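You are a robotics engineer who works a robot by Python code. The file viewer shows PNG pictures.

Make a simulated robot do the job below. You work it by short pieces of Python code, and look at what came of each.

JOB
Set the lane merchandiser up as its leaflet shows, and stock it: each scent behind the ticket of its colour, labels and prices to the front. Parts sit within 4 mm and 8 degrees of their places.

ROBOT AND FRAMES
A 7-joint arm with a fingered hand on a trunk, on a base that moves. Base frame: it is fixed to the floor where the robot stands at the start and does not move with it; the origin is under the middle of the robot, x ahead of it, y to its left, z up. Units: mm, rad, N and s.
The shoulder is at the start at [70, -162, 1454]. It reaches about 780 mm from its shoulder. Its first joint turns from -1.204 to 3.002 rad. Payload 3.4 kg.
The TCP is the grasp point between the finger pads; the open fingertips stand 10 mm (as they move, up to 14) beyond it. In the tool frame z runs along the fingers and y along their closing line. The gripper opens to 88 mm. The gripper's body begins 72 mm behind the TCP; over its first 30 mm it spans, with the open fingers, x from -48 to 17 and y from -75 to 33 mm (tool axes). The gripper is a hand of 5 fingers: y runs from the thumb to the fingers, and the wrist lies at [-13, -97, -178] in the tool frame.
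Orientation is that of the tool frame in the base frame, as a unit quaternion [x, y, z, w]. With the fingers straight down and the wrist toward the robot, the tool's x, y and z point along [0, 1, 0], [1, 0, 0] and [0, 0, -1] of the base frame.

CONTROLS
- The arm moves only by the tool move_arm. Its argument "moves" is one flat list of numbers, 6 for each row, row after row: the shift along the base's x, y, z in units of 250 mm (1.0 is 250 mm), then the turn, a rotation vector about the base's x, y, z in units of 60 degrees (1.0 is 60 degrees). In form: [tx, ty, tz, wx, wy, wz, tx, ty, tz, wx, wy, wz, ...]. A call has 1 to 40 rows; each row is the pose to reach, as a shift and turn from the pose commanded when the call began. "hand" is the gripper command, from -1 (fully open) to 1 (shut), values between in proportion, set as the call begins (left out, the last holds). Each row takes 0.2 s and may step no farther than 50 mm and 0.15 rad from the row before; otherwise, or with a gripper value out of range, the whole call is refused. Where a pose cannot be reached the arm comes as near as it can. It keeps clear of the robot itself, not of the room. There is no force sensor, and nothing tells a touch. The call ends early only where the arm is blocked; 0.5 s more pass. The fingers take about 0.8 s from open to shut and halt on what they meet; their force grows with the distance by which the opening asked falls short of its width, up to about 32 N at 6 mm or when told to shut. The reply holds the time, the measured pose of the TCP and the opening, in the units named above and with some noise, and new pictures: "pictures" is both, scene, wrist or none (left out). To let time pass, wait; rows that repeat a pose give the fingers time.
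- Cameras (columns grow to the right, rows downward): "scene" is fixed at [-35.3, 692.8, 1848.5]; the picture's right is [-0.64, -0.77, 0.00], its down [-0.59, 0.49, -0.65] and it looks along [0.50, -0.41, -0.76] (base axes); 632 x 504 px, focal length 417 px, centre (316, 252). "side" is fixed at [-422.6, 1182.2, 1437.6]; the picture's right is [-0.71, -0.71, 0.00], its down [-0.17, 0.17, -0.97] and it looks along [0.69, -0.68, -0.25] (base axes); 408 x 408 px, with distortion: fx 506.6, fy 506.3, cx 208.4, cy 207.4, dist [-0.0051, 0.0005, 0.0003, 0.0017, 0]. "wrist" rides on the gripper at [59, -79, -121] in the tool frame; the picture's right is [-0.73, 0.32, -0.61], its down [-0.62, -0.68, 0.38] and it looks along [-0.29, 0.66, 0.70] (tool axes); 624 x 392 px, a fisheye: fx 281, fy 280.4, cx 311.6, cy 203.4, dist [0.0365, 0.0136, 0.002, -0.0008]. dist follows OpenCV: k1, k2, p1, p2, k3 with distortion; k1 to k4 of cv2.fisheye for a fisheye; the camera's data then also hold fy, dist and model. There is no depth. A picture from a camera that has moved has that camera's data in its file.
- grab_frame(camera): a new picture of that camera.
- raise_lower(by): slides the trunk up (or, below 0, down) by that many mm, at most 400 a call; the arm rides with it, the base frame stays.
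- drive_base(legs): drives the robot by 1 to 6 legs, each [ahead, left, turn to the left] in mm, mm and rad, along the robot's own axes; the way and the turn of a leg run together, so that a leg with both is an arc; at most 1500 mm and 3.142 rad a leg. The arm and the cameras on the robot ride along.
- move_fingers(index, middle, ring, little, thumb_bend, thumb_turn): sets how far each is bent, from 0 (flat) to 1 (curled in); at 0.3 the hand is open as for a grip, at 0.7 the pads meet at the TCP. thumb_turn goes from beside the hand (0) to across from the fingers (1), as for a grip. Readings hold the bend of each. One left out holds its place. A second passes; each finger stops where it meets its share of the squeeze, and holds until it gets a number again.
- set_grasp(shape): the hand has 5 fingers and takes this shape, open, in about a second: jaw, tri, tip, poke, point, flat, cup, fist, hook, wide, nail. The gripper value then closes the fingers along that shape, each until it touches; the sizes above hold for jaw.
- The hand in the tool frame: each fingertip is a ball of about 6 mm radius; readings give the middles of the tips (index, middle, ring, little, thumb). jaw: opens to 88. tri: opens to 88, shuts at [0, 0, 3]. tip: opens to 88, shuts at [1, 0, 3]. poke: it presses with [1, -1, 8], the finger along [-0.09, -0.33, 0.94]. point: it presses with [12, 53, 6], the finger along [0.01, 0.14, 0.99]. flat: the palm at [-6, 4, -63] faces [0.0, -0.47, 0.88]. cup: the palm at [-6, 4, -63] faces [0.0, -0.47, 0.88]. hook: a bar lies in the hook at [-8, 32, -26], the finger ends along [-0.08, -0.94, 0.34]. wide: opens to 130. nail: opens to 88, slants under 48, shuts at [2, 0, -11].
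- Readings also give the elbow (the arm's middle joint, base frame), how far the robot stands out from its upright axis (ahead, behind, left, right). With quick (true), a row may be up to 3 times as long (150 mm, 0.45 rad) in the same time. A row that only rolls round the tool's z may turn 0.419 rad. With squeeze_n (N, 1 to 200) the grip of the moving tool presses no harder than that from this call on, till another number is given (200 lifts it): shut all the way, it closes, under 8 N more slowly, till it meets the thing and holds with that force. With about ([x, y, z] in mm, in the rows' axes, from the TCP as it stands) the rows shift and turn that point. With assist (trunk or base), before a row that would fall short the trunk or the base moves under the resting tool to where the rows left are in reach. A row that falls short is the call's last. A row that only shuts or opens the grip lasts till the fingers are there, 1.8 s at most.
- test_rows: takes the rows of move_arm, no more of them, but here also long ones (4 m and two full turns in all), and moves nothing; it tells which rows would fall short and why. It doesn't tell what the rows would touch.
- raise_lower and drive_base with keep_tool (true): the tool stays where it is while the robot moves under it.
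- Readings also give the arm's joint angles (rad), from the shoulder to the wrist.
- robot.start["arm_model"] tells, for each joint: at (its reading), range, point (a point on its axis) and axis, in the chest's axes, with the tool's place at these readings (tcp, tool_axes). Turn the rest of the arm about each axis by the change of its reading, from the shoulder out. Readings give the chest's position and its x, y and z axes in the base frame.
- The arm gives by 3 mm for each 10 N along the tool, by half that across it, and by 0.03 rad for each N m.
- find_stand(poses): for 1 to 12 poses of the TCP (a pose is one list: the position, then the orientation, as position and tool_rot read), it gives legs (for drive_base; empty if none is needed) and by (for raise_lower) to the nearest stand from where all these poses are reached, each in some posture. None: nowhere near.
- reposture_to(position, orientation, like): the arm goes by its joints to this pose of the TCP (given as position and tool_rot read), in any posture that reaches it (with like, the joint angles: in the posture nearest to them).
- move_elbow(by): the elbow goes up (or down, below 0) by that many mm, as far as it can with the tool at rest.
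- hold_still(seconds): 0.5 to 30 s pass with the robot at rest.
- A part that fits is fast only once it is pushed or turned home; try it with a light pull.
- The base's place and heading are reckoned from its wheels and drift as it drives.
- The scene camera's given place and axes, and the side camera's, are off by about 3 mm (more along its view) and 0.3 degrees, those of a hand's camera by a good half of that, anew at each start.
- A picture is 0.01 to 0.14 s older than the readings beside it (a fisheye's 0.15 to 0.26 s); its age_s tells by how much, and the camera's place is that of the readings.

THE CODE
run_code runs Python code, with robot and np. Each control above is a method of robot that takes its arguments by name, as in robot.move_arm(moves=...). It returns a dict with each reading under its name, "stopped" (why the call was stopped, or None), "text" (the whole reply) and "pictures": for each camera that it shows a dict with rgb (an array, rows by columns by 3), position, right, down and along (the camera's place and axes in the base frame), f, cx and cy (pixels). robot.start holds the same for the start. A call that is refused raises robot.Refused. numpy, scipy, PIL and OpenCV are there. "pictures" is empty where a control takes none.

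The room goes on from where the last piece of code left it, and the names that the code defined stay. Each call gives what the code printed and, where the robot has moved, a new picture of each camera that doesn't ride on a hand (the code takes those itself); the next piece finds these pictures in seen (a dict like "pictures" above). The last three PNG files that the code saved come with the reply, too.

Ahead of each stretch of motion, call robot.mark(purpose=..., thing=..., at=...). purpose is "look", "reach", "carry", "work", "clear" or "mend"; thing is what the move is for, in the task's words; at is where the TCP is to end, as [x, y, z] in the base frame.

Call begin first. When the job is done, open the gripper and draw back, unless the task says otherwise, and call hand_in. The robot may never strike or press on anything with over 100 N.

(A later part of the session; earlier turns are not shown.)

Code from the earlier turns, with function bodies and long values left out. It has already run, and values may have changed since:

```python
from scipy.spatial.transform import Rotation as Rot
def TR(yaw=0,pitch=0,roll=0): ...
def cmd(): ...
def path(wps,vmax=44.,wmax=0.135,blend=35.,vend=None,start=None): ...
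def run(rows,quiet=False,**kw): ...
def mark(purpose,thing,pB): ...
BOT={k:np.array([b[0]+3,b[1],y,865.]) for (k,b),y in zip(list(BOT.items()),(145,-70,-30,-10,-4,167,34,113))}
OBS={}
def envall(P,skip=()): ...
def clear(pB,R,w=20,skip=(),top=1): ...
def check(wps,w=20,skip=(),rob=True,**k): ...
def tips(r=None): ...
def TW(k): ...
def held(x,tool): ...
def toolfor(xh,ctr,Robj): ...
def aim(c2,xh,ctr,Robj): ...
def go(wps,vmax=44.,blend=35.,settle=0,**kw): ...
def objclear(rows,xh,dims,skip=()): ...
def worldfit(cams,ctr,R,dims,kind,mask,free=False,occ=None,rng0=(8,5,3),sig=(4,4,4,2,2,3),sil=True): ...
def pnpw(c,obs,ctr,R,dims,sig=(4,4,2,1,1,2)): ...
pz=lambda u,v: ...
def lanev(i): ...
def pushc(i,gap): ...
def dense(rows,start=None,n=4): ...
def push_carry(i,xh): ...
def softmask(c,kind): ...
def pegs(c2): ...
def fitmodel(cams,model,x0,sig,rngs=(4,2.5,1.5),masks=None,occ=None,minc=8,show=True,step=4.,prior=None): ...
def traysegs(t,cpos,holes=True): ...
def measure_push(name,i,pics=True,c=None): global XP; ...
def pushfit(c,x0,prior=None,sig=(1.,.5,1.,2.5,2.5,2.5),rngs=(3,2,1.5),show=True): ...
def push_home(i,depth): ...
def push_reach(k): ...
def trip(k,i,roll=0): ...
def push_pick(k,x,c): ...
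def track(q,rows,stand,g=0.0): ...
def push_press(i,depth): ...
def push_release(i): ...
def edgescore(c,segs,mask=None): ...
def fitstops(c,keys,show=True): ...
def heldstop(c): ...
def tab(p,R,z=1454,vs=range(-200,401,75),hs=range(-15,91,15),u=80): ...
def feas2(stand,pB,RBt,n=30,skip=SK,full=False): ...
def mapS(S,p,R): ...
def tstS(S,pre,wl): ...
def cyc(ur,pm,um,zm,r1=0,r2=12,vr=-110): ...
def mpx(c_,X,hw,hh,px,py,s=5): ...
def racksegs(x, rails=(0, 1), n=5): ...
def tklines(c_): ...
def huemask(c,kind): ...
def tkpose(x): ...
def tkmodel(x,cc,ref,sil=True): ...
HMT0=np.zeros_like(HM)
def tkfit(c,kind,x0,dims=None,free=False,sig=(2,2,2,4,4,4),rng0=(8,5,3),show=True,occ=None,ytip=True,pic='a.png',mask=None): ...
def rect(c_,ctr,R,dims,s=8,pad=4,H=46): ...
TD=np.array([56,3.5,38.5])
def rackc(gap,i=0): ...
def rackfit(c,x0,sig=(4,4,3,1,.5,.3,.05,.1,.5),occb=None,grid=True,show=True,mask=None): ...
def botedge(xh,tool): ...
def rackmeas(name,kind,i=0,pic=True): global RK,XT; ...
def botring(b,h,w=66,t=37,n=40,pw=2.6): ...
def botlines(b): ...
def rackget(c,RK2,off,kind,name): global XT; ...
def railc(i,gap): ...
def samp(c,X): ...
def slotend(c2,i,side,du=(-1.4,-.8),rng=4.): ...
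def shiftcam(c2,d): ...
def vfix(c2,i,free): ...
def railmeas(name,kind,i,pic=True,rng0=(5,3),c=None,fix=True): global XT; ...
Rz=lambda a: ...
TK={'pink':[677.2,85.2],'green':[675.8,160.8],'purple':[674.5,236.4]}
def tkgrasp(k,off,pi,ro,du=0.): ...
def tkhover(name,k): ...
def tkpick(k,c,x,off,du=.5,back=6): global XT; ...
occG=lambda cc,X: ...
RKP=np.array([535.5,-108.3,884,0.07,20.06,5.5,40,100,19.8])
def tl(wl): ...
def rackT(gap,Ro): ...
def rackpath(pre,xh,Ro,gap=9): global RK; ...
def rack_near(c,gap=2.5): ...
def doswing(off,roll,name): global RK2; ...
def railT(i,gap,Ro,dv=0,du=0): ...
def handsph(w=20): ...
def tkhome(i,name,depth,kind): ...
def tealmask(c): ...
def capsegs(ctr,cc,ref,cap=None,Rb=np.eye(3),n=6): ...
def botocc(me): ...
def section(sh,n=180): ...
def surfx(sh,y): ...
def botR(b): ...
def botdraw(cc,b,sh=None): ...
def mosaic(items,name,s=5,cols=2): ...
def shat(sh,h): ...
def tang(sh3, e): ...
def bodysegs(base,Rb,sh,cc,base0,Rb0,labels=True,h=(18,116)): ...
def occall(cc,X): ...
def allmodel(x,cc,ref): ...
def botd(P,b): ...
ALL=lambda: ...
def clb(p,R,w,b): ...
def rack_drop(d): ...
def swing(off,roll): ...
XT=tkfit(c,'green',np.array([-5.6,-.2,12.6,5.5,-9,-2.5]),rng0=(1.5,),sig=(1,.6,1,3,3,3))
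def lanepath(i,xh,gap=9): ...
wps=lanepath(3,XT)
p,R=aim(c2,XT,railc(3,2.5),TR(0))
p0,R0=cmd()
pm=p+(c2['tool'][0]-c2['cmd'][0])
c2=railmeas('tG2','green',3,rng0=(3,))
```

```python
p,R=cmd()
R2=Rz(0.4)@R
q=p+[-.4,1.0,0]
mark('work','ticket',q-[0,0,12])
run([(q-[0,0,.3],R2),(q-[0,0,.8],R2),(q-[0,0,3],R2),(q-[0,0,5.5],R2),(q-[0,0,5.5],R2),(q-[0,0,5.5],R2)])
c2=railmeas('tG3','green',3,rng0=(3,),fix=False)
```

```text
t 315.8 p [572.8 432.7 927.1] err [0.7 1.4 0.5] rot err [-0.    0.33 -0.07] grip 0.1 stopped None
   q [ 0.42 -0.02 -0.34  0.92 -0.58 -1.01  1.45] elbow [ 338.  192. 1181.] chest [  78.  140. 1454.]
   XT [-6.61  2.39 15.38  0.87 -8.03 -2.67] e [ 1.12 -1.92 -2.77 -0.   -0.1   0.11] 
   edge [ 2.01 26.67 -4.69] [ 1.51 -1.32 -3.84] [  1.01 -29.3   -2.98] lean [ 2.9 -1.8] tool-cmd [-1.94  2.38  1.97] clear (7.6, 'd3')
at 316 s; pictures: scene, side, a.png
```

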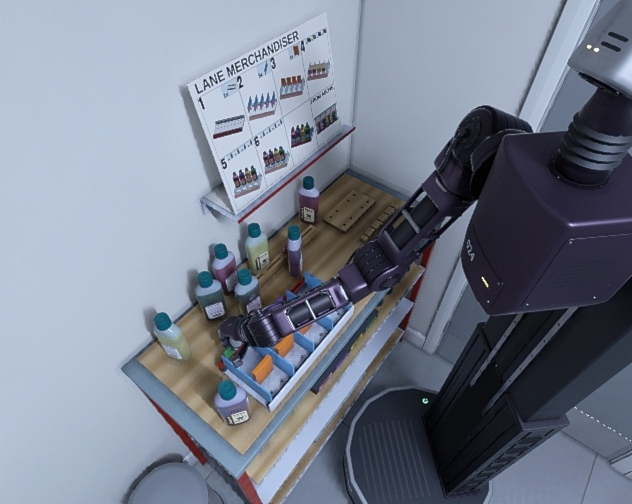

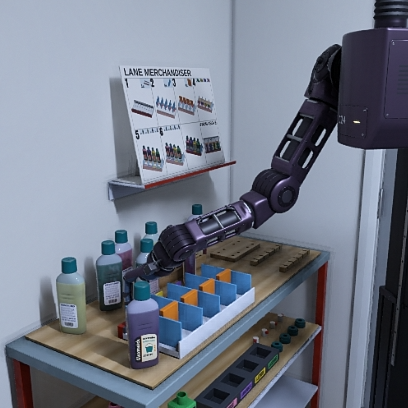

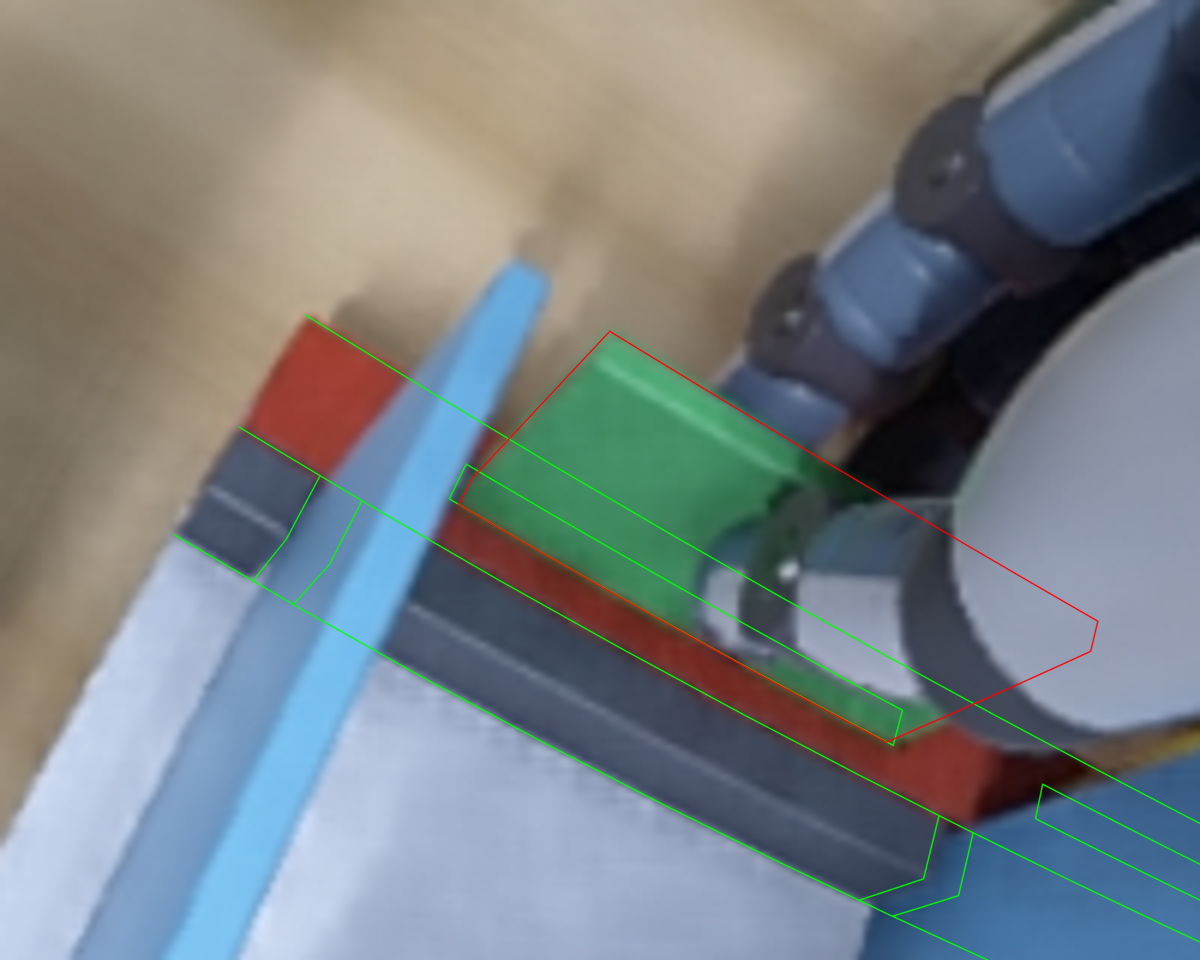

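```python
tkhome(3,'tG4',6.8,'green')
print(TK, {k:OBS[k] for k in OBS if k.startswith('t')}, BOT)
```

```text
t 316.8 p [571.8 433.2 919.5] err [-0.3  1.9 -0.3] rot err [-0.09  0.26 -0.08] grip 0.1 stopped None
   q [ 0.44 -0.02 -0.34  0.88 -0.6  -0.99  1.48] elbow [ 337.  197. 1185.] chest [  78.  140. 1454.]
   tips [[7.5, 5.0, 3.9], [-7.7, 5.9, 3.6], [-21.2, -4.0, -55.6], [-30.8, -4.4, -60.1], [0.9, -6.8, 3.1]] bend [0.7, 0.7, 1.0, 1.0, 0.7, 1.0] w 0.1
   tips [[7.6, 14.4, 3.2], [-7.6, 13.9, 4.4], [-21.2, -6.0, -47.9], [-31.7, -5.6, -54.4], [-0.4, -15.3, 2.8]] bend [0.62, 0.62, 0.96, 0.98, 0.64, 1.0] w 14.1
[569.83 434.39 920.93]
{'pink': [677.3, 85.0], 'green': [676.6, 160.4], 'purple': [674.5, 236.4]} {'tpink': ((675.0, 56.3, 900), (679.0, 112.3, 928))} {'purpleA': array([459.96, 533.69, 147.03, 865.  ]), 'yellowA': array([689.54, 511.22, -74.07, 865.  ]), 'greenA': array([700.13, 373.01, -31.43, 865.  ]), 'greenB': array([629.86, 308.43,  -7.39, 865.  ]), 'pinkA': array([734.8 , 286.57,   0.9 , 865.  ]), 'yellowB': array([717.08, 180.23, 166.7 , 865.  ]), 'purpleB': array([628.93, 121.5 ,  32.87, 865.  ]), 'pinkB': array([721.82, -61.8 , 109.15, 865.  ])}
at 318 s; pictures: scene, side, a.png
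```

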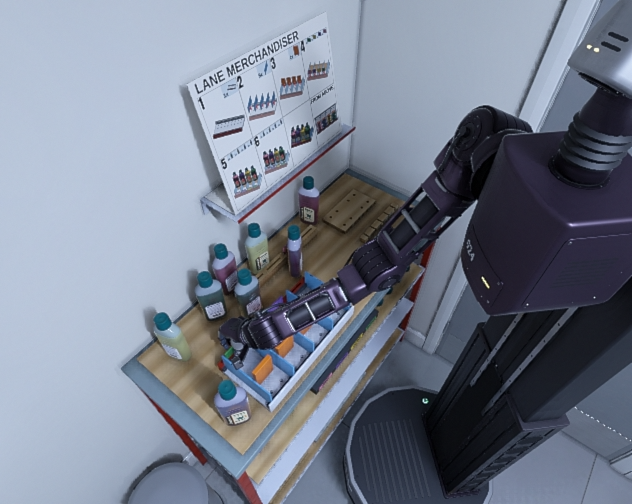

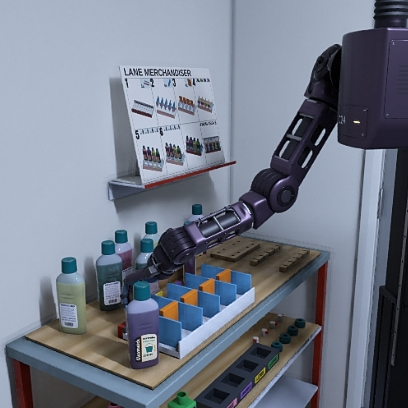

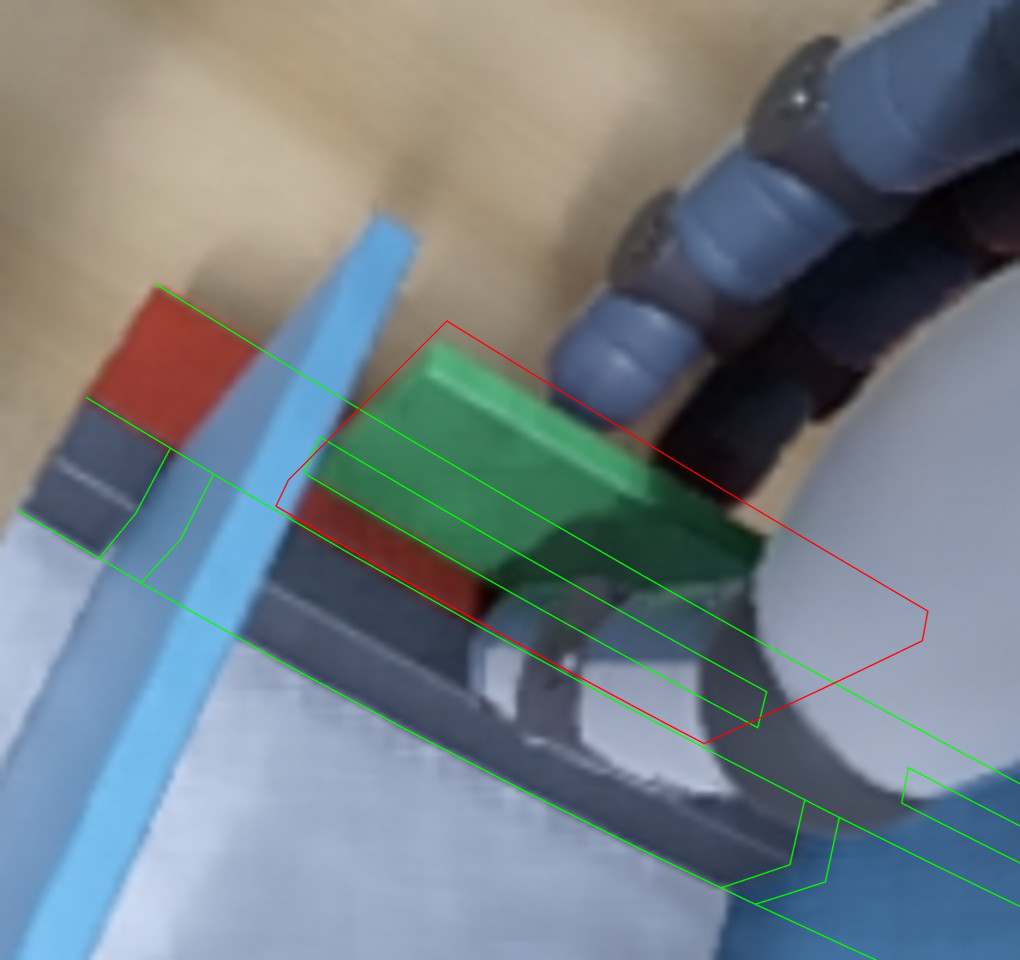

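```python
for yw in (-1,):
  for pi in (-5,0,6,12):
    for ro in (5,10,15,20,26):
        o=[]
        for off in (-4,-8,-12,-16):
            p=np.array([TK['pink'][0],TK['pink'][1]+off,920.5]); R=TR(yw,pi,ro)
            o.append(min(clear(p+[0,0,h],R,16,skip=('tpink',)) for h in (0,15,30)))
        print(pi,ro,o)
```

```text
-5 5 [(2.8, 'purpleB'), (1.9, 'purpleB'), (1.2, 'purpleB'), (0.8, 'purpleB')]
-5 10 [(4.5, 'purpleB'), (4.5, 'purpleB'), (4.6, 'purpleB'), (5.1, 'purpleB')]
-5 15 [(7.8, 'holder'), (7.8, 'holder'), (7.8, 'holder'), (7.8, 'holder')]
-5 20 [(7.2, 'holder'), (7.2, 'holder'), (7.2, 'holder'), (7.2, 'holder')]
-5 26 [(6.6, 'holder'), (6.6, 'holder'), (6.6, 'holder'), (6.6, 'holder')]
0 5 [(3.3, 'purpleB'), (5.8, 'purpleB'), (5.0, 'purpleB'), (4.6, 'purpleB')]
0 10 [(6.4, 'purpleB'), (6.9, 'purpleB'), (7.1, 'purpleB'), (7.7, 'purpleB')]
0 15 [(9.0, 'holder'), (9.0, 'holder'), (9.0, 'holder'), (9.0, 'holder')]
0 20 [(8.4, 'holder'), (8.4, 'holder'), (8.4, 'holder'), (8.4, 'holder')]
0 26 [(7.8, 'holder'), (7.8, 'holder'), (7.8, 'holder'), (7.8, 'holder')]
6 5 [(-0.5, 'purpleB'), (3.2, 'purpleB'), (6.9, 'purpleB'), (10.5, 'holder')]
6 10 [(4.7, 'purpleB'), (8.4, 'purpleB'), (10.5, 'holder'), (10.5, 'holder')]
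6 15 [(7.9, 'purpleB'), (10.5, 'holder'), (10.5, 'holder'), (10.5, 'holder')]
6 20 [(9.9, 'holder'), (9.9, 'holder'), (9.9, 'holder'), (9.9, 'holder')]
6 26 [(9.3, 'holder'), (9.3, 'holder'), (9.3, 'holder'), (9.3, 'holder')]
12 5 [(-2.8, 'purpleB'), (1.1, 'purpleB'), (5.1, 'purpleB'), (9.0, 'holder')]
12 10 [(3.3, 'purpleB'), (7.2, 'purpleB'), (9.1, 'holder'), (9.1, 'holder')]
12 15 [(6.9, 'purpleB'), (9.1, 'holder'), (9.1, 'holder'), (9.1, 'holder')]
12 20 [(9.1, 'holder'), (9.1, 'holder'), (9.1, 'holder'), (9.1, 'holder')]
12 26 [(9.2, 'holder'), (9.2, 'holder'), (9.2, 'holder'), (9.2, 'holder')]
at 318 s; pictures: none, as the robot has not moved
```

```python
OFFP=-10; RP=TR(-1,2,18)
pg=np.array([TK['pink'][0],TK['pink'][1]+OFFP,920.5])
for h in (0,15,30,45): print(h,clear(pg+[0,0,h],RP,16,skip=('tpink',),top=4))
p,R=cmd()
wps=[(p+[-1,0,22],R,20),([552,425,990],TR(0,8,8)),([535,370,1002],TR(0,8,8)),([535,120,1002],TR(-5,6,10)),([560,45,985],TR(-3,3,16)),([640,40,968],RP),(pg+[0,-4,38],RP,25)]
check(wps,w=16,skip=('r3','rail'),blend=14)
rows=path(wps,blend=14)
print([clear(p_,R_,16,skip=('r3','rail')) for p_,R_ in rows])
# predicted in-hand pose
Ro=RP.T@TR(0); xh=np.r_[Ro@[-OFFP,0,11.5]+[0,-1.3,0],np.degrees(Rot.from_matrix(Ro).as_rotvec())]
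RK=RKP.copy()
for RO in (TR(-90),TR(90)):
    pt,Rt=toolfor(xh,rackT(0,RO),RO); print(pt,clear(pt-[0,0,10],Rt,26,skip=('rack',),top=3))
    s=np.sign(RO[1,1])
    print(tl(wps+[(pg,RP),(pg+[0,0,30],RP),([640,30,960],RP),([592,-45,958],TR(48*s,2,18)),(pt+[0,0,20],Rt),(pt-[0,0,10],Rt)]))
```

```text
0 [(9.2, 'holder'), (16.8, 'purpleB'), (44.2, 'bench'), (55.3, 'pinkB')]
15 [(16.8, 'purpleB'), (24.2, 'holder'), (55.3, 'pinkB'), (56.9, 'shelf')]
30 [(16.4, 'purpleB'), (39.2, 'holder'), (48.8, 'shelf'), (55.3, 'pinkB')]
45 [(16.3, 'purpleB'), (42.5, 'shelf'), (54.2, 'holder'), (55.9, 'pinkB')]
rows 17 marg 0.14 j 6 q2min -0.01 qend [-0.3   0.87 -0.07  1.39  0.41 -0.44  1.18] hand (12.5, 'd3') arm 95
   every row is in reach
[(12.5, 'd3'), (25.5, 'd3'), (37.6, 'd3'), (41.7, 'd3'), (52.2, 'd2'), (46.3, 'd2'), (48.7, 'd1'), (48.7, 'd1'), (46.9, 'd0'), (44.8, 'purpleB'), (46.1, 'purpleB'), (55.0, 'purpleB'), (38.0, 'purpleB'), (36.0, 'purpleB'), (29.5, 'tpink'), (21.5, 'tpink'), (20.0, 'purpleB')]
[ 525.48 -109.6   914.8 ] [(28.6, 'bench'), (55.5, 'pholder'), (120.5, 'purpleB')]
every row is in reach
[ 545.52 -107.    914.8 ] [(28.6, 'bench'), (33.3, 'pholder'), (56.0, 'shelf')]
would fall short: row 12, 13 (row 12: joint 6 at its end (1 is at the shoulder); short by 22.0 mm and 0.192 rad; the last pose is in reach with the trunk moved by -150.0 mm; with assist the robot look
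at 318 s; pictures: scene, side
```

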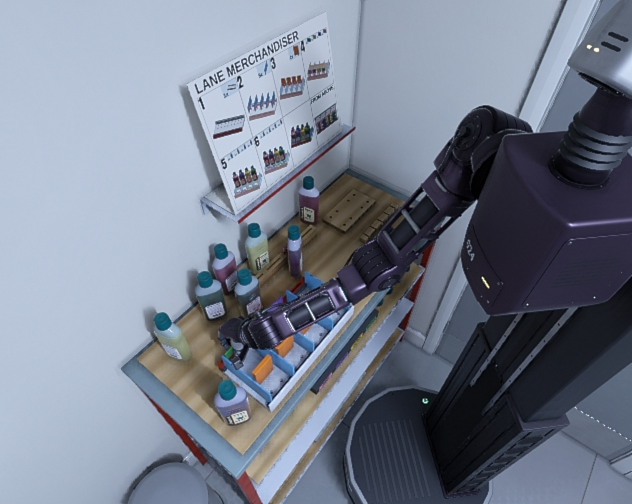

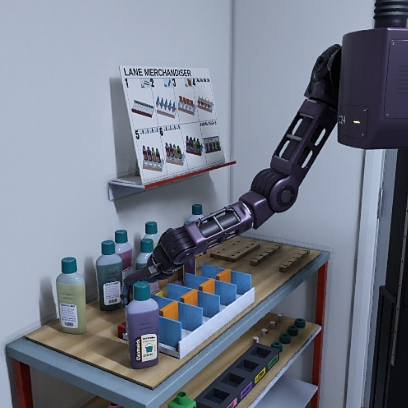

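```python
RO=TR(-90); pt,Rt=toolfor(xh,rackT(0,RO),RO)
for off,ro in ((10,-5),(10,-2),(12,0),(8,-8)):
    Rg=TR(90,2,ro); ph=np.array([532.5-off,-109,905.5])
    Ro2=Rg.T@TR(90); xh2=np.r_[Ro2@[-off,0,12.5]+[0,-1.3,0],np.degrees(Rot.from_matrix(Ro2).as_rotvec())]
    pl,Rl=toolfor(xh2,railc(0,-10),TR(0))
    print(off,ro,clear(pl,Rl,16,skip=('rail',),top=3))
    print(tl([wps[-3],(pg,RP),([592,-45,958],TR(-48,2,18)),(pt-[0,0,10],Rt),([585,-108,950],TR(0,0,0)),(ph+[0,0,30],Rg),(ph,Rg),(ph+[0,0,30],Rg),([560,-40,975],TR(50,4,0)),([535,105,1002],TR(10,8,0)),(pl+[0,0,60],Rl),(pl,Rl)]))
```

```text
10 -5 [(13.7, 'd1'), (14.0, 'd0'), (15.2, 'purpleB')]
every row is in reach
10 -2 [(11.8, 'd0'), (12.5, 'purpleB'), (15.5, 'd1')]
every row is in reach
12 0 [(11.4, 'd0'), (12.4, 'purpleB'), (14.6, 'd1')]
every row is in reach
8 -8 [(13.5, 'd1'), (15.1, 'd0'), (16.4, 'purpleB')]
every row is in reach
at 318 s; pictures: scene, side
```

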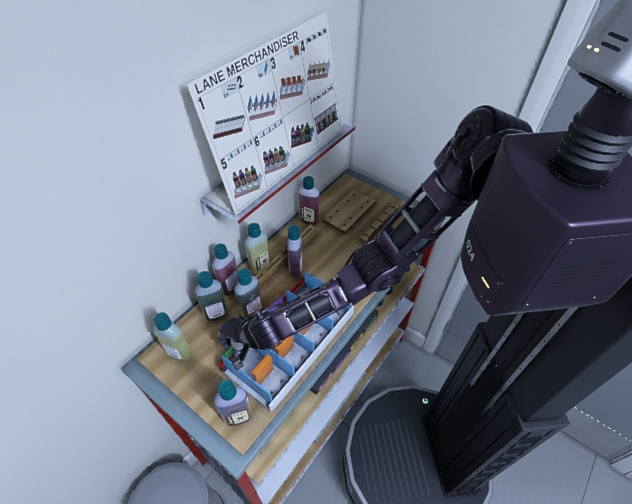

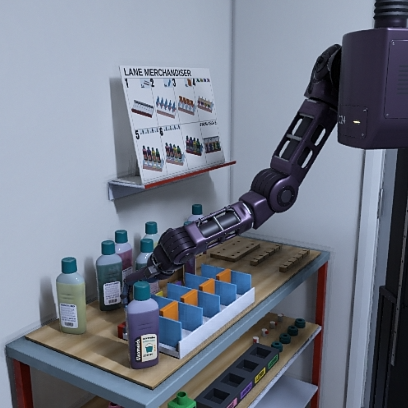

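```python
rows=path(wps,blend=14)
mark('clear','ticket',rows[3][0]); 
r=run(rows[:4],quiet=True) if False else None
mark('reach','ticket',pg)
go(wps,blend=14,settle=2)
c,x=tkhover('hPk','pink')
```

```text
t 322.9 p [675.1  72.3 958.7] err [-2.2  1.3  0.2] rot err [-0.1   0.11  0.11] grip 14.1 stopped None
   q [-0.3   0.9  -0.11  1.4   0.37 -0.43  1.25] elbow [ 383. -119. 1262.] chest [  77.  139. 1453.]
   fit n [20] med|r| [0.12] sd [0.39 3.   0.69 0.45 0.52 0.05 0.05 0.3 ]
[674.84  85.02 927.88  -0.44  -0.97  56.     3.5   28.26] tool [673.09  70.43 957.26] cmd [677.3  71.  958.5]
at 323 s; pictures: scene, side, a.png
```

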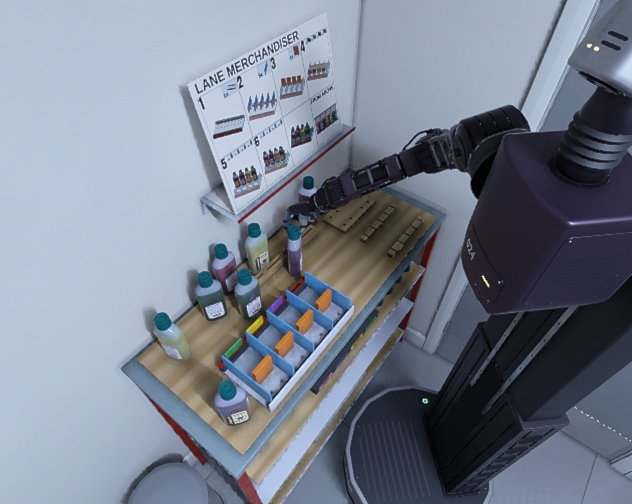

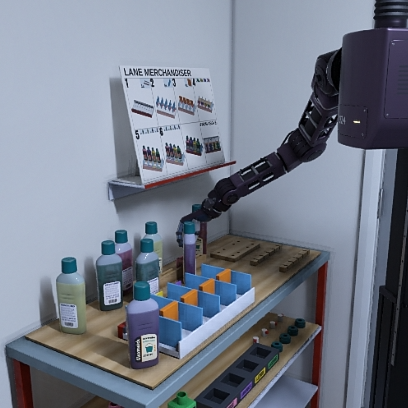

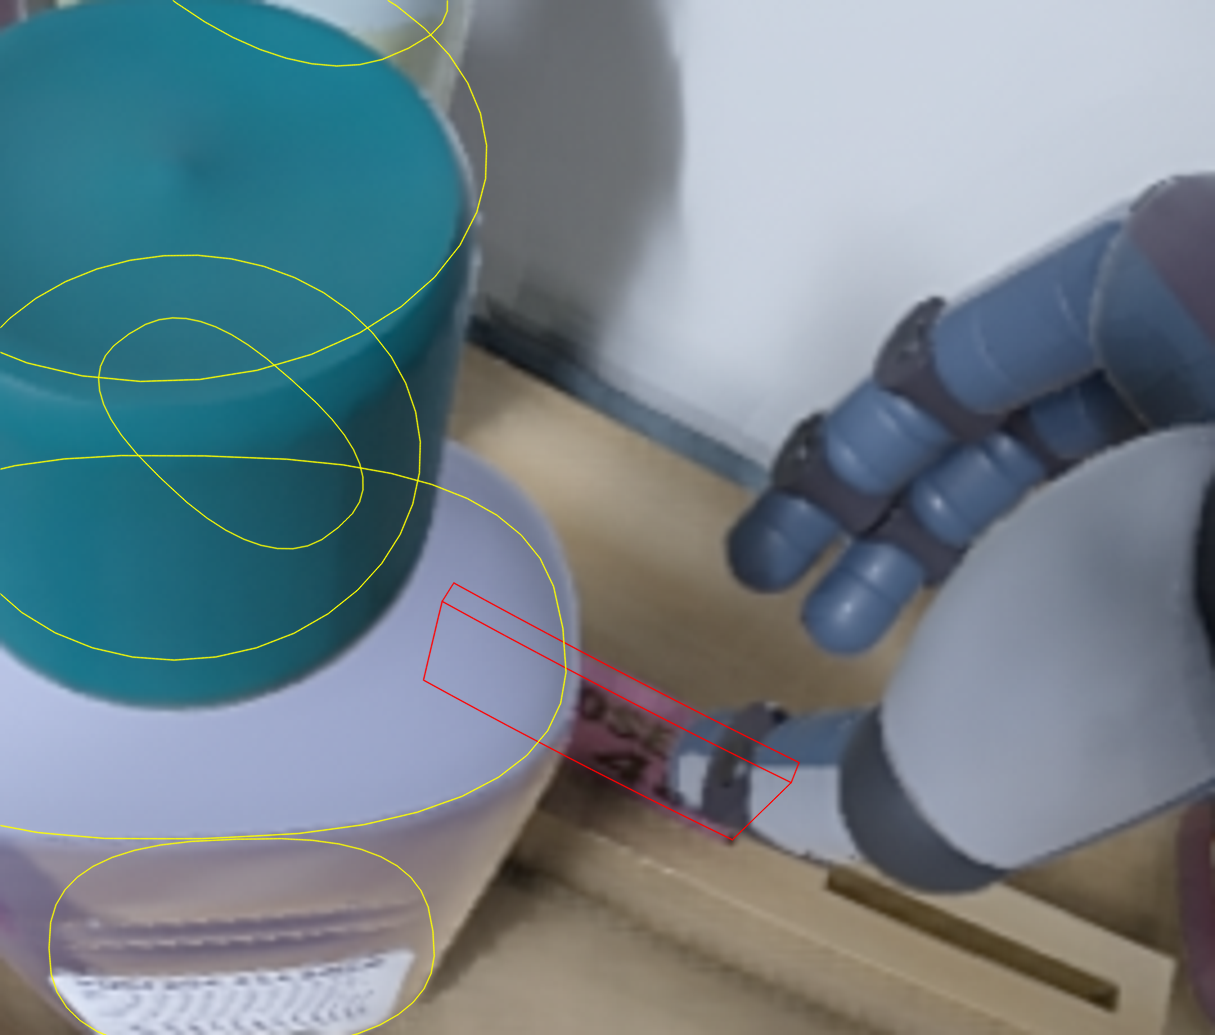

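```python
x[1]=84.5
c,x0=tkpick('pink',c,x,-10,du=.5,back=0)
XT=tkfit(c,'pink',x0); print(x0,XT)
```

```text
[(9.3, 'holder'), (15.8, 'purpleB'), (44.3, 'bench')]
t 324.1 p [677.3  75.  920. ] err [-1.4  0.1 -0.7] rot err [-0.05  0.02  0.17] grip 14.1 stopped None
   q [-0.18  0.82 -0.19  1.21  0.36 -0.33  1.19] elbow [ 387.  -94. 1237.] chest [  77.  139. 1453.]
   tips [[7.2, 7.0, 4.4], [-6.9, 6.6, 4.2], [-21.4, -4.9, -47.6], [-30.4, -7.3, -52.6], [0.8, -6.8, 3.1]] bend [0.69, 0.69, 0.96, 0.97, 0.7, 1.0] w 0.0
t 326.5 p [677.9  75.  951.8] err [-0.8  0.1  1.1] rot err [-0.1   0.11  0.11] grip 0.0 stopped None
   q [-0.26  0.89 -0.14  1.36  0.36 -0.42  1.26] elbow [ 387. -111. 1255.] chest [  77.  139. 1454.]
   tips [[8.3, 5.8, 3.9], [-7.0, 6.0, 3.7], [-21.3, -5.1, -53.6], [-30.2, -5.3, -59.4], [0.8, -6.8, 3.1]] bend [0.69, 0.69, 1.0, 1.0, 0.7, 1.0] w 0.0
   fit n [46] med|r| [0.2] sd [0.44 0.96 1.71 0.55 1.03 0.66]
[  5.96  -1.88  14.01   2.14 -17.98  -0.68] [  5.96  -1.37  13.71   1.59 -19.49   1.64]
at 327 s; pictures: scene, side, a.png
```

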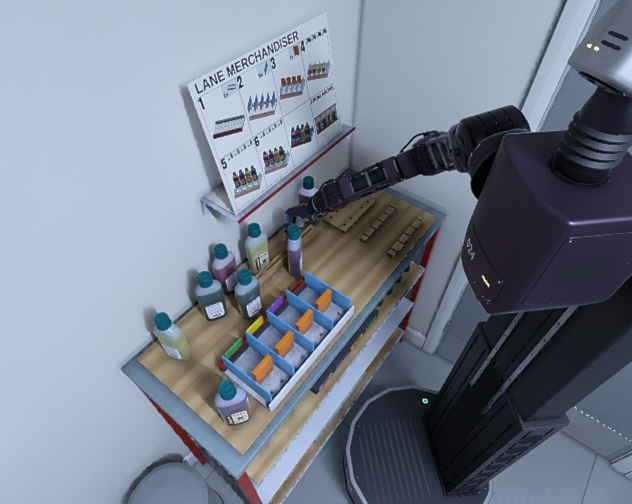

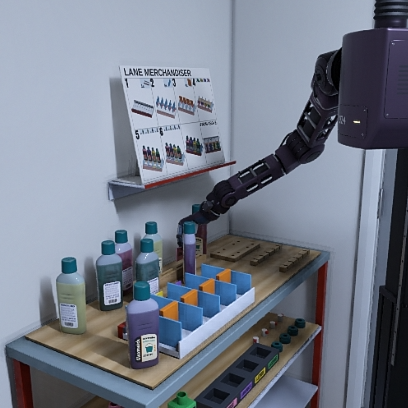

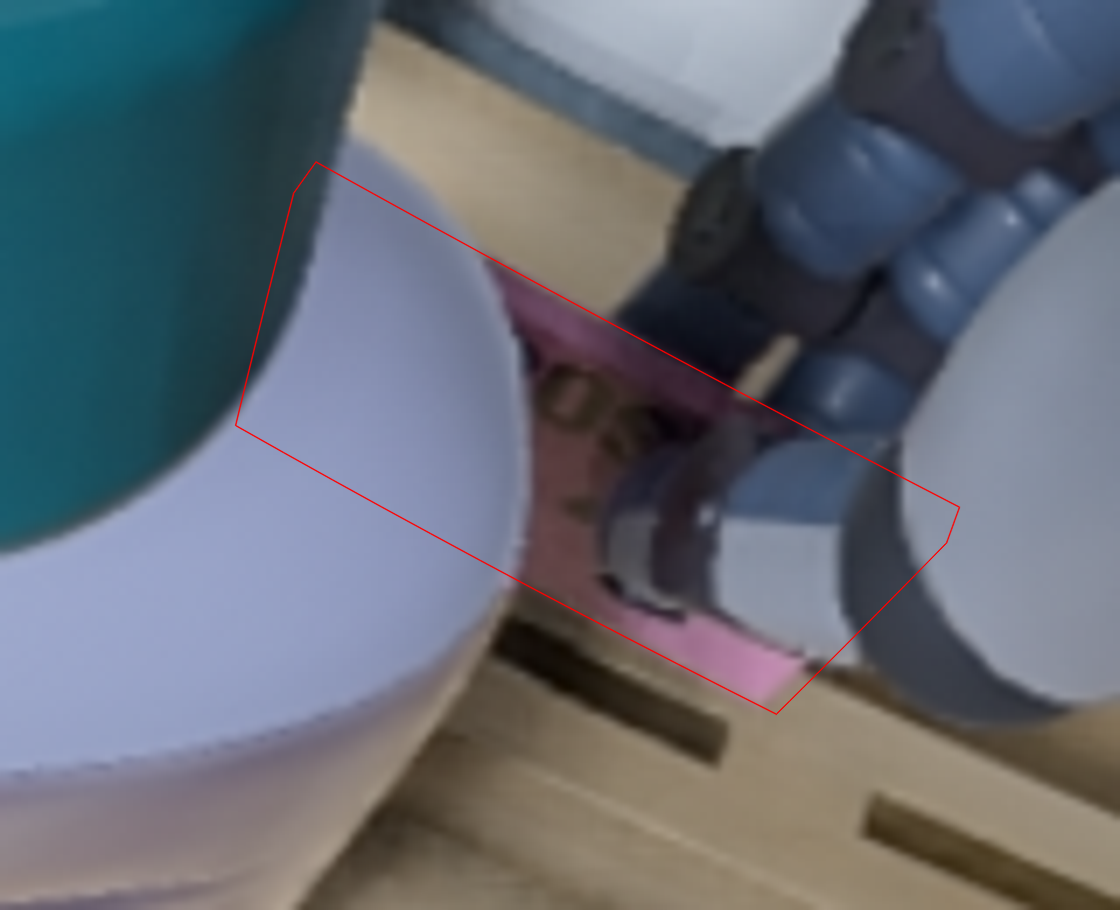

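```python
XT[0]+=1.8; XT[2]+=.6
RK=RKP.copy(); RO=TR(-90)
pt,Rt=toolfor(XT,rackT(9,RO),RO); pt=pt+[0,-1.,0]
p,R=cmd()
wps=[([668,35,956],R),([615,-35,957],TR(-35,2,18)),([548,-98,950],TR(-78,2,19)),(pt+[0,-1,14],Rt,25),(pt,Rt,14)]
check(wps,w=4,skip=('rack',),blend=12)
rows=path(wps,blend=12)
print([clear(p_,R_,4,skip=('rack',)) for p_,R_ in rows])
import itertools
cor=np.array(list(itertools.product((-1,0,1),(-1,1),(-1,1))))*np.array(TD)/2
print([min((round(float(v.min()),1),k) for k,v in envall(held(XT,r_)[0]+cor@held(XT,r_)[1].T).items()) for r_ in rows])
```

```text
rows 17 marg 0.21 j 6 q2min 0.02 qend [-0.35  0.02  0.75  1.63 -0.49 -1.16  1.9 ] hand (19.1, 'pinkB') arm 100
   every row is in reach
[(30.8, 'purpleB'), (20.4, 'pinkB'), (19.1, 'pinkB'), (31.3, 'pinkB'), (42.9, 'pinkB'), (49.4, 'pinkB'), (59.9, 'pinkB'), (63.9, 'pholder'), (61.6, 'pholder'), (63.3, 'pholder'), (66.5, 'pholder'), (68.8, 'pholder'), (69.9, 'pholder'), (64.8, 'bench'), (59.6, 'bench'), (49.9, 'bench'), (46.5, 'bench')]
[(19.0, 'purpleB'), (24.7, 'holder'), (25.1, 'holder'), (26.1, 'holder'), (28.9, 'holder'), (33.3, 'holder'), (38.3, 'holder'), (44.3, 'holder'), (46.6, 'pholder'), (42.6, 'pholder'), (39.7, 'pholder'), (38.7, 'pholder'), (35.7, 'rack'), (30.3, 'rack'), (25.1, 'rack'), (15.4, 'rack'), (12.0, 'rack')]
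at 327 s; pictures: scene, side
```

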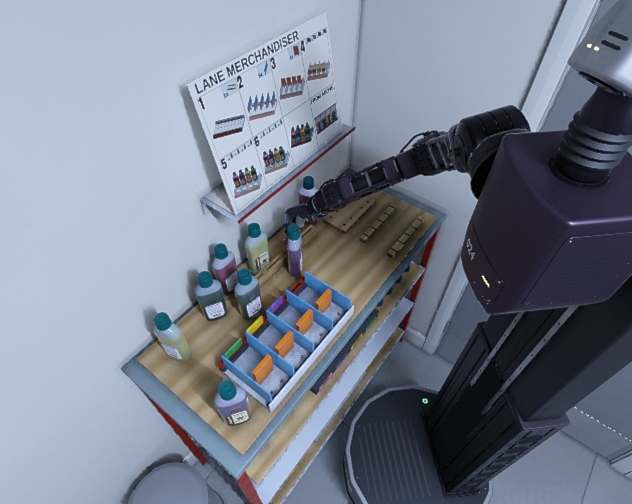

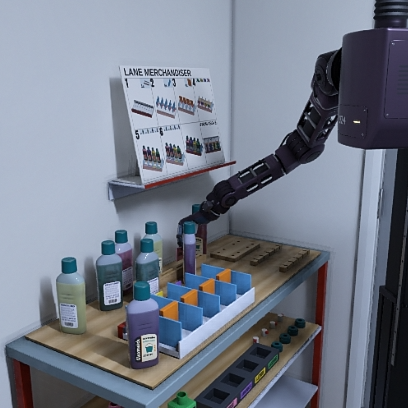

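```python
wps=[([663,42,956],R),([605,-22,957],TR(-30,2,18)),([548,-95,950],TR(-78,2,19)),(pt+[0,-1,14],Rt,25),(pt,Rt,14)]
rows=path(wps,blend=12); print(min(clear(p_,R_,4,skip=('rack',)) for p_,R_ in rows),objclear(rows,XT,TD,('rack',)))
mark('carry','ticket',pt-[0,0,19])
go(wps,blend=12,settle=2)
RK=np.r_[532.5,-108.5,884.2,RKP[3:]]
c=rackmeas('rP1','pink')
```

```text
(27.7, 'pinkB') (17.8, 'purpleB')
t 331.2 p [ 524.8 -111.8  924.7] err [ 1.3 -1.2  1.5] rot err [ 0.11 -0.04  0.14] grip 0.0 stopped None
   q [-0.42  0.11  0.64  1.63 -0.43 -1.22  2.01] elbow [ 204.  -32. 1165.] chest [  77.  140. 1453.]
   XT [  4.87  -1.32  13.96   2.97 -18.72   2.39] RK [ 532.67 -109.8   882.65    0.12] 
   edge [29.49 -0.74 10.21] [ 1.49 -0.53  9.87] [-26.51  -0.31   9.53] lean [0.7 1.6] tool-cmd [ 1.27 -1.47  0.15]
at 331 s; pictures: scene, side, a.png
```

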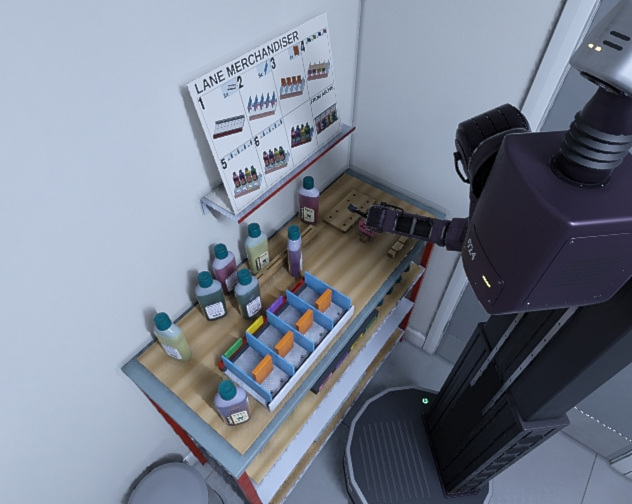

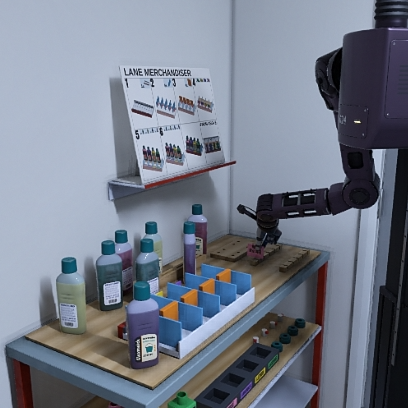

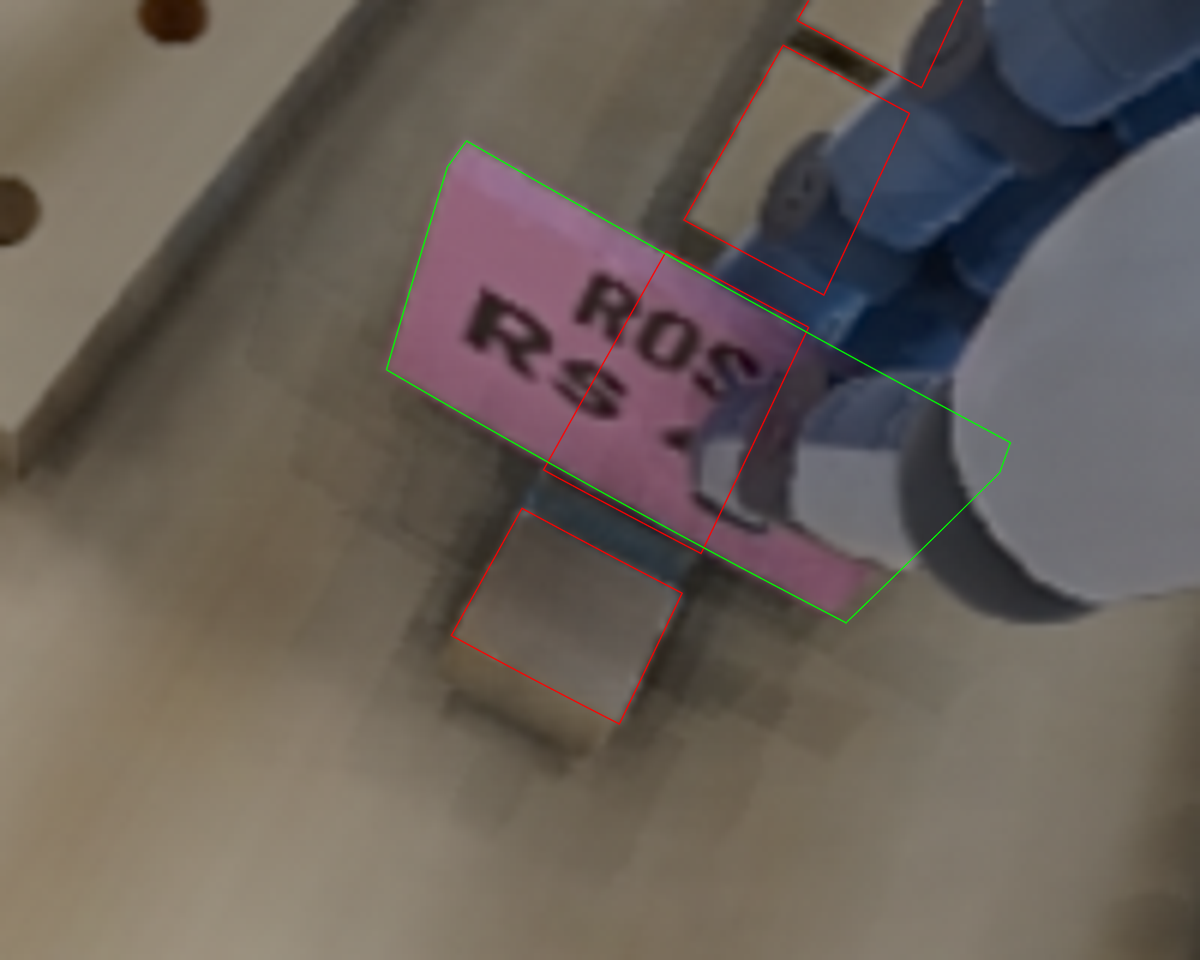

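```python
rack_near(c,gap=3.5)
c=rackmeas('rP2','pink')
```

```text
XT [  4.86  -1.35  13.95   2.87 -18.75   2.42] RK [ 532.25 -109.51  882.72    0.09] 
   edge [28.36  0.61  4.77] [0.37 0.88 4.44] [-27.63   1.14   4.12] lean [0.7 1.5] tool-cmd [ 0.8  -0.3   1.17]
at 332 s; pictures: scene, side, a.png
```

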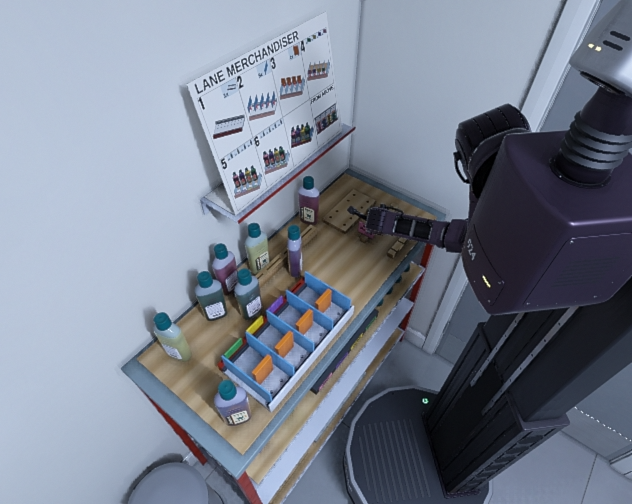

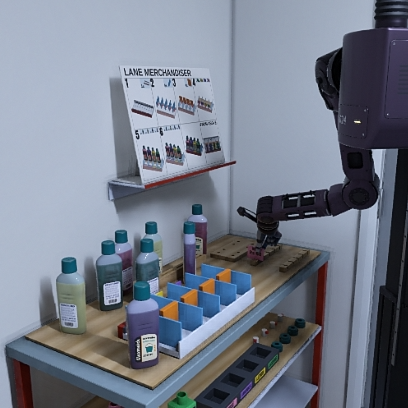

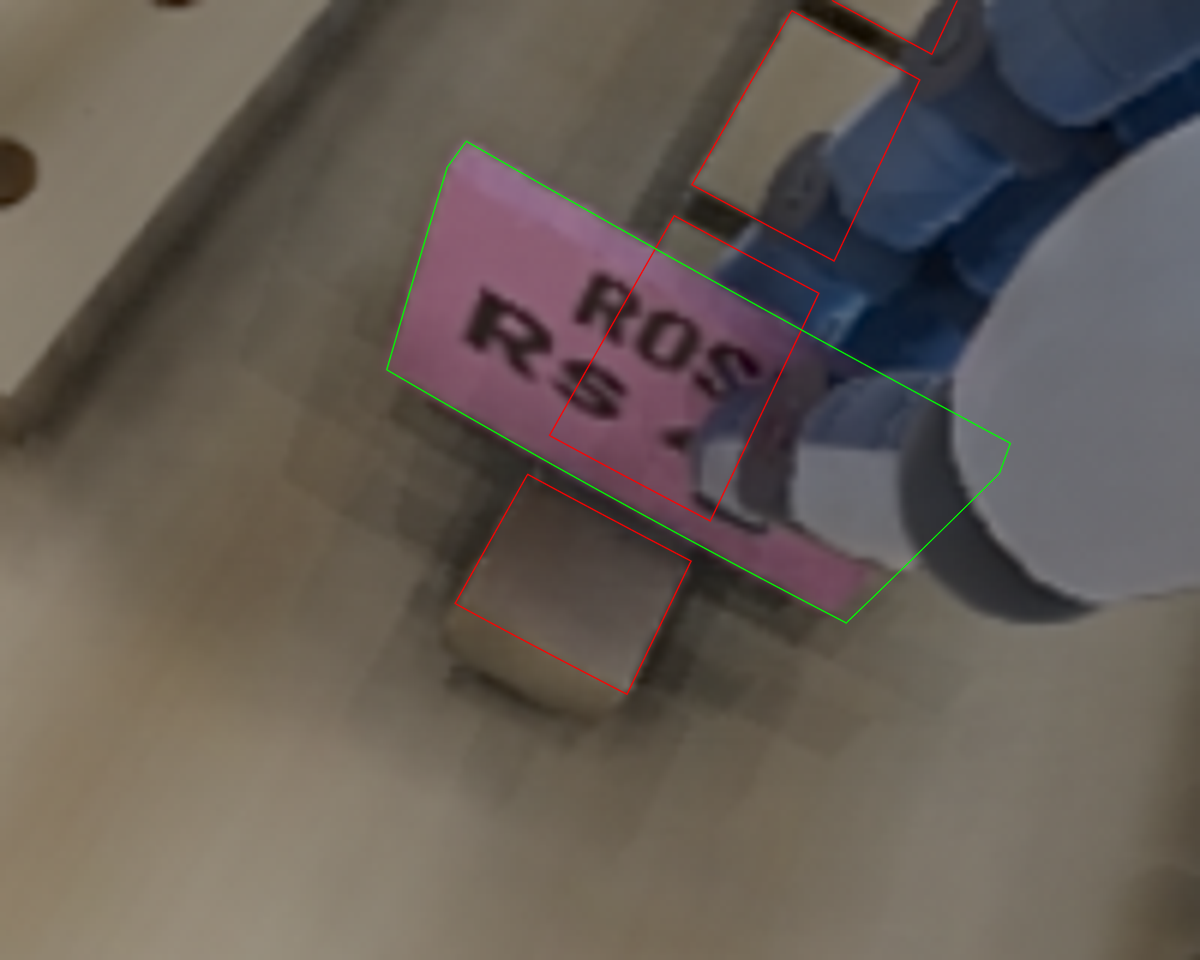

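```python
mk=HMT0.copy()
print(mk.dtype,mk.shape,mk[288,312],mk[300,250])
yy,xx=np.mgrid[:392,:624]
reg=(xx>298)&(xx<322)&(yy>285)&(yy<302)
mk[reg]=mk[300,250]
X2=tkfit(c,'pink',XT,rng0=(4,3),mask=mk,sig=(3,3,3,4,4,4)); print(XT,X2)
B_,R=botedge(X2,c['tool']); print(B_-RK[:3])
```

```text
uint8 (392, 624) 1 0
   fit n [101] med|r| [0.09] sd [0.12 0.3  0.54 0.2  0.31 0.24]
[  4.86  -1.35  13.95   2.87 -18.75   2.42] [  3.89   1.79  19.52   4.56 -19.19   2.97]
[[ 29.22  -2.22  -0.91]
 [  1.23  -1.82  -1.01]
 [-26.77  -1.42  -1.1 ]]
at 332 s; pictures: a.png
```

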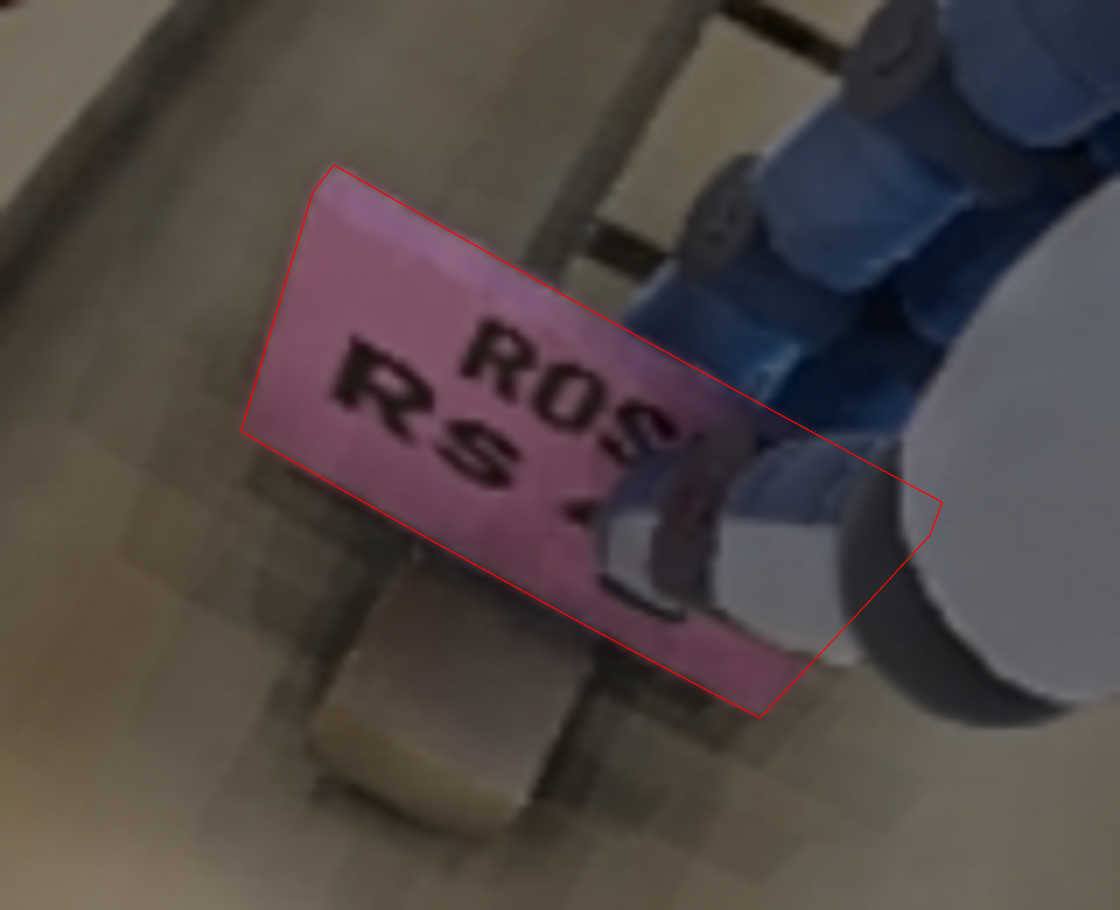

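```python
p,R=cmd(); q=p+[-.5,-.7,0]
run([(q-[0,0,1.5],R),(q-[0,0,4],R),(q-[0,0,7],R),(q-[0,0,9.5],R),(q-[0,0,9.5],R),(q-[0,0,9.5],R)])
c=rackmeas('rP3','pink')
```

```text
t 333.2 p [ 522.1 -111.   907.8] err [ 0.2 -0.2  0.4] rot err [ 0.01 -0.03  0.01] grip 0.0 stopped None
   q [-0.4   0.1   0.64  1.56 -0.46 -1.17  2.04] elbow [ 205.  -28. 1163.] chest [  77.  140. 1453.]
   XT [  4.9   -1.08  15.6    6.73 -17.48   2.41] RK [ 531.68 -108.79  883.18    0.27] 
   edge [29.06  1.32 -6.43] [ 1.07  1.2  -7.41] [-26.91   1.08  -8.38] lean [2.  5.4] tool-cmd [0.38 0.37 0.69]
at 333 s; pictures: scene, side, a.png
```

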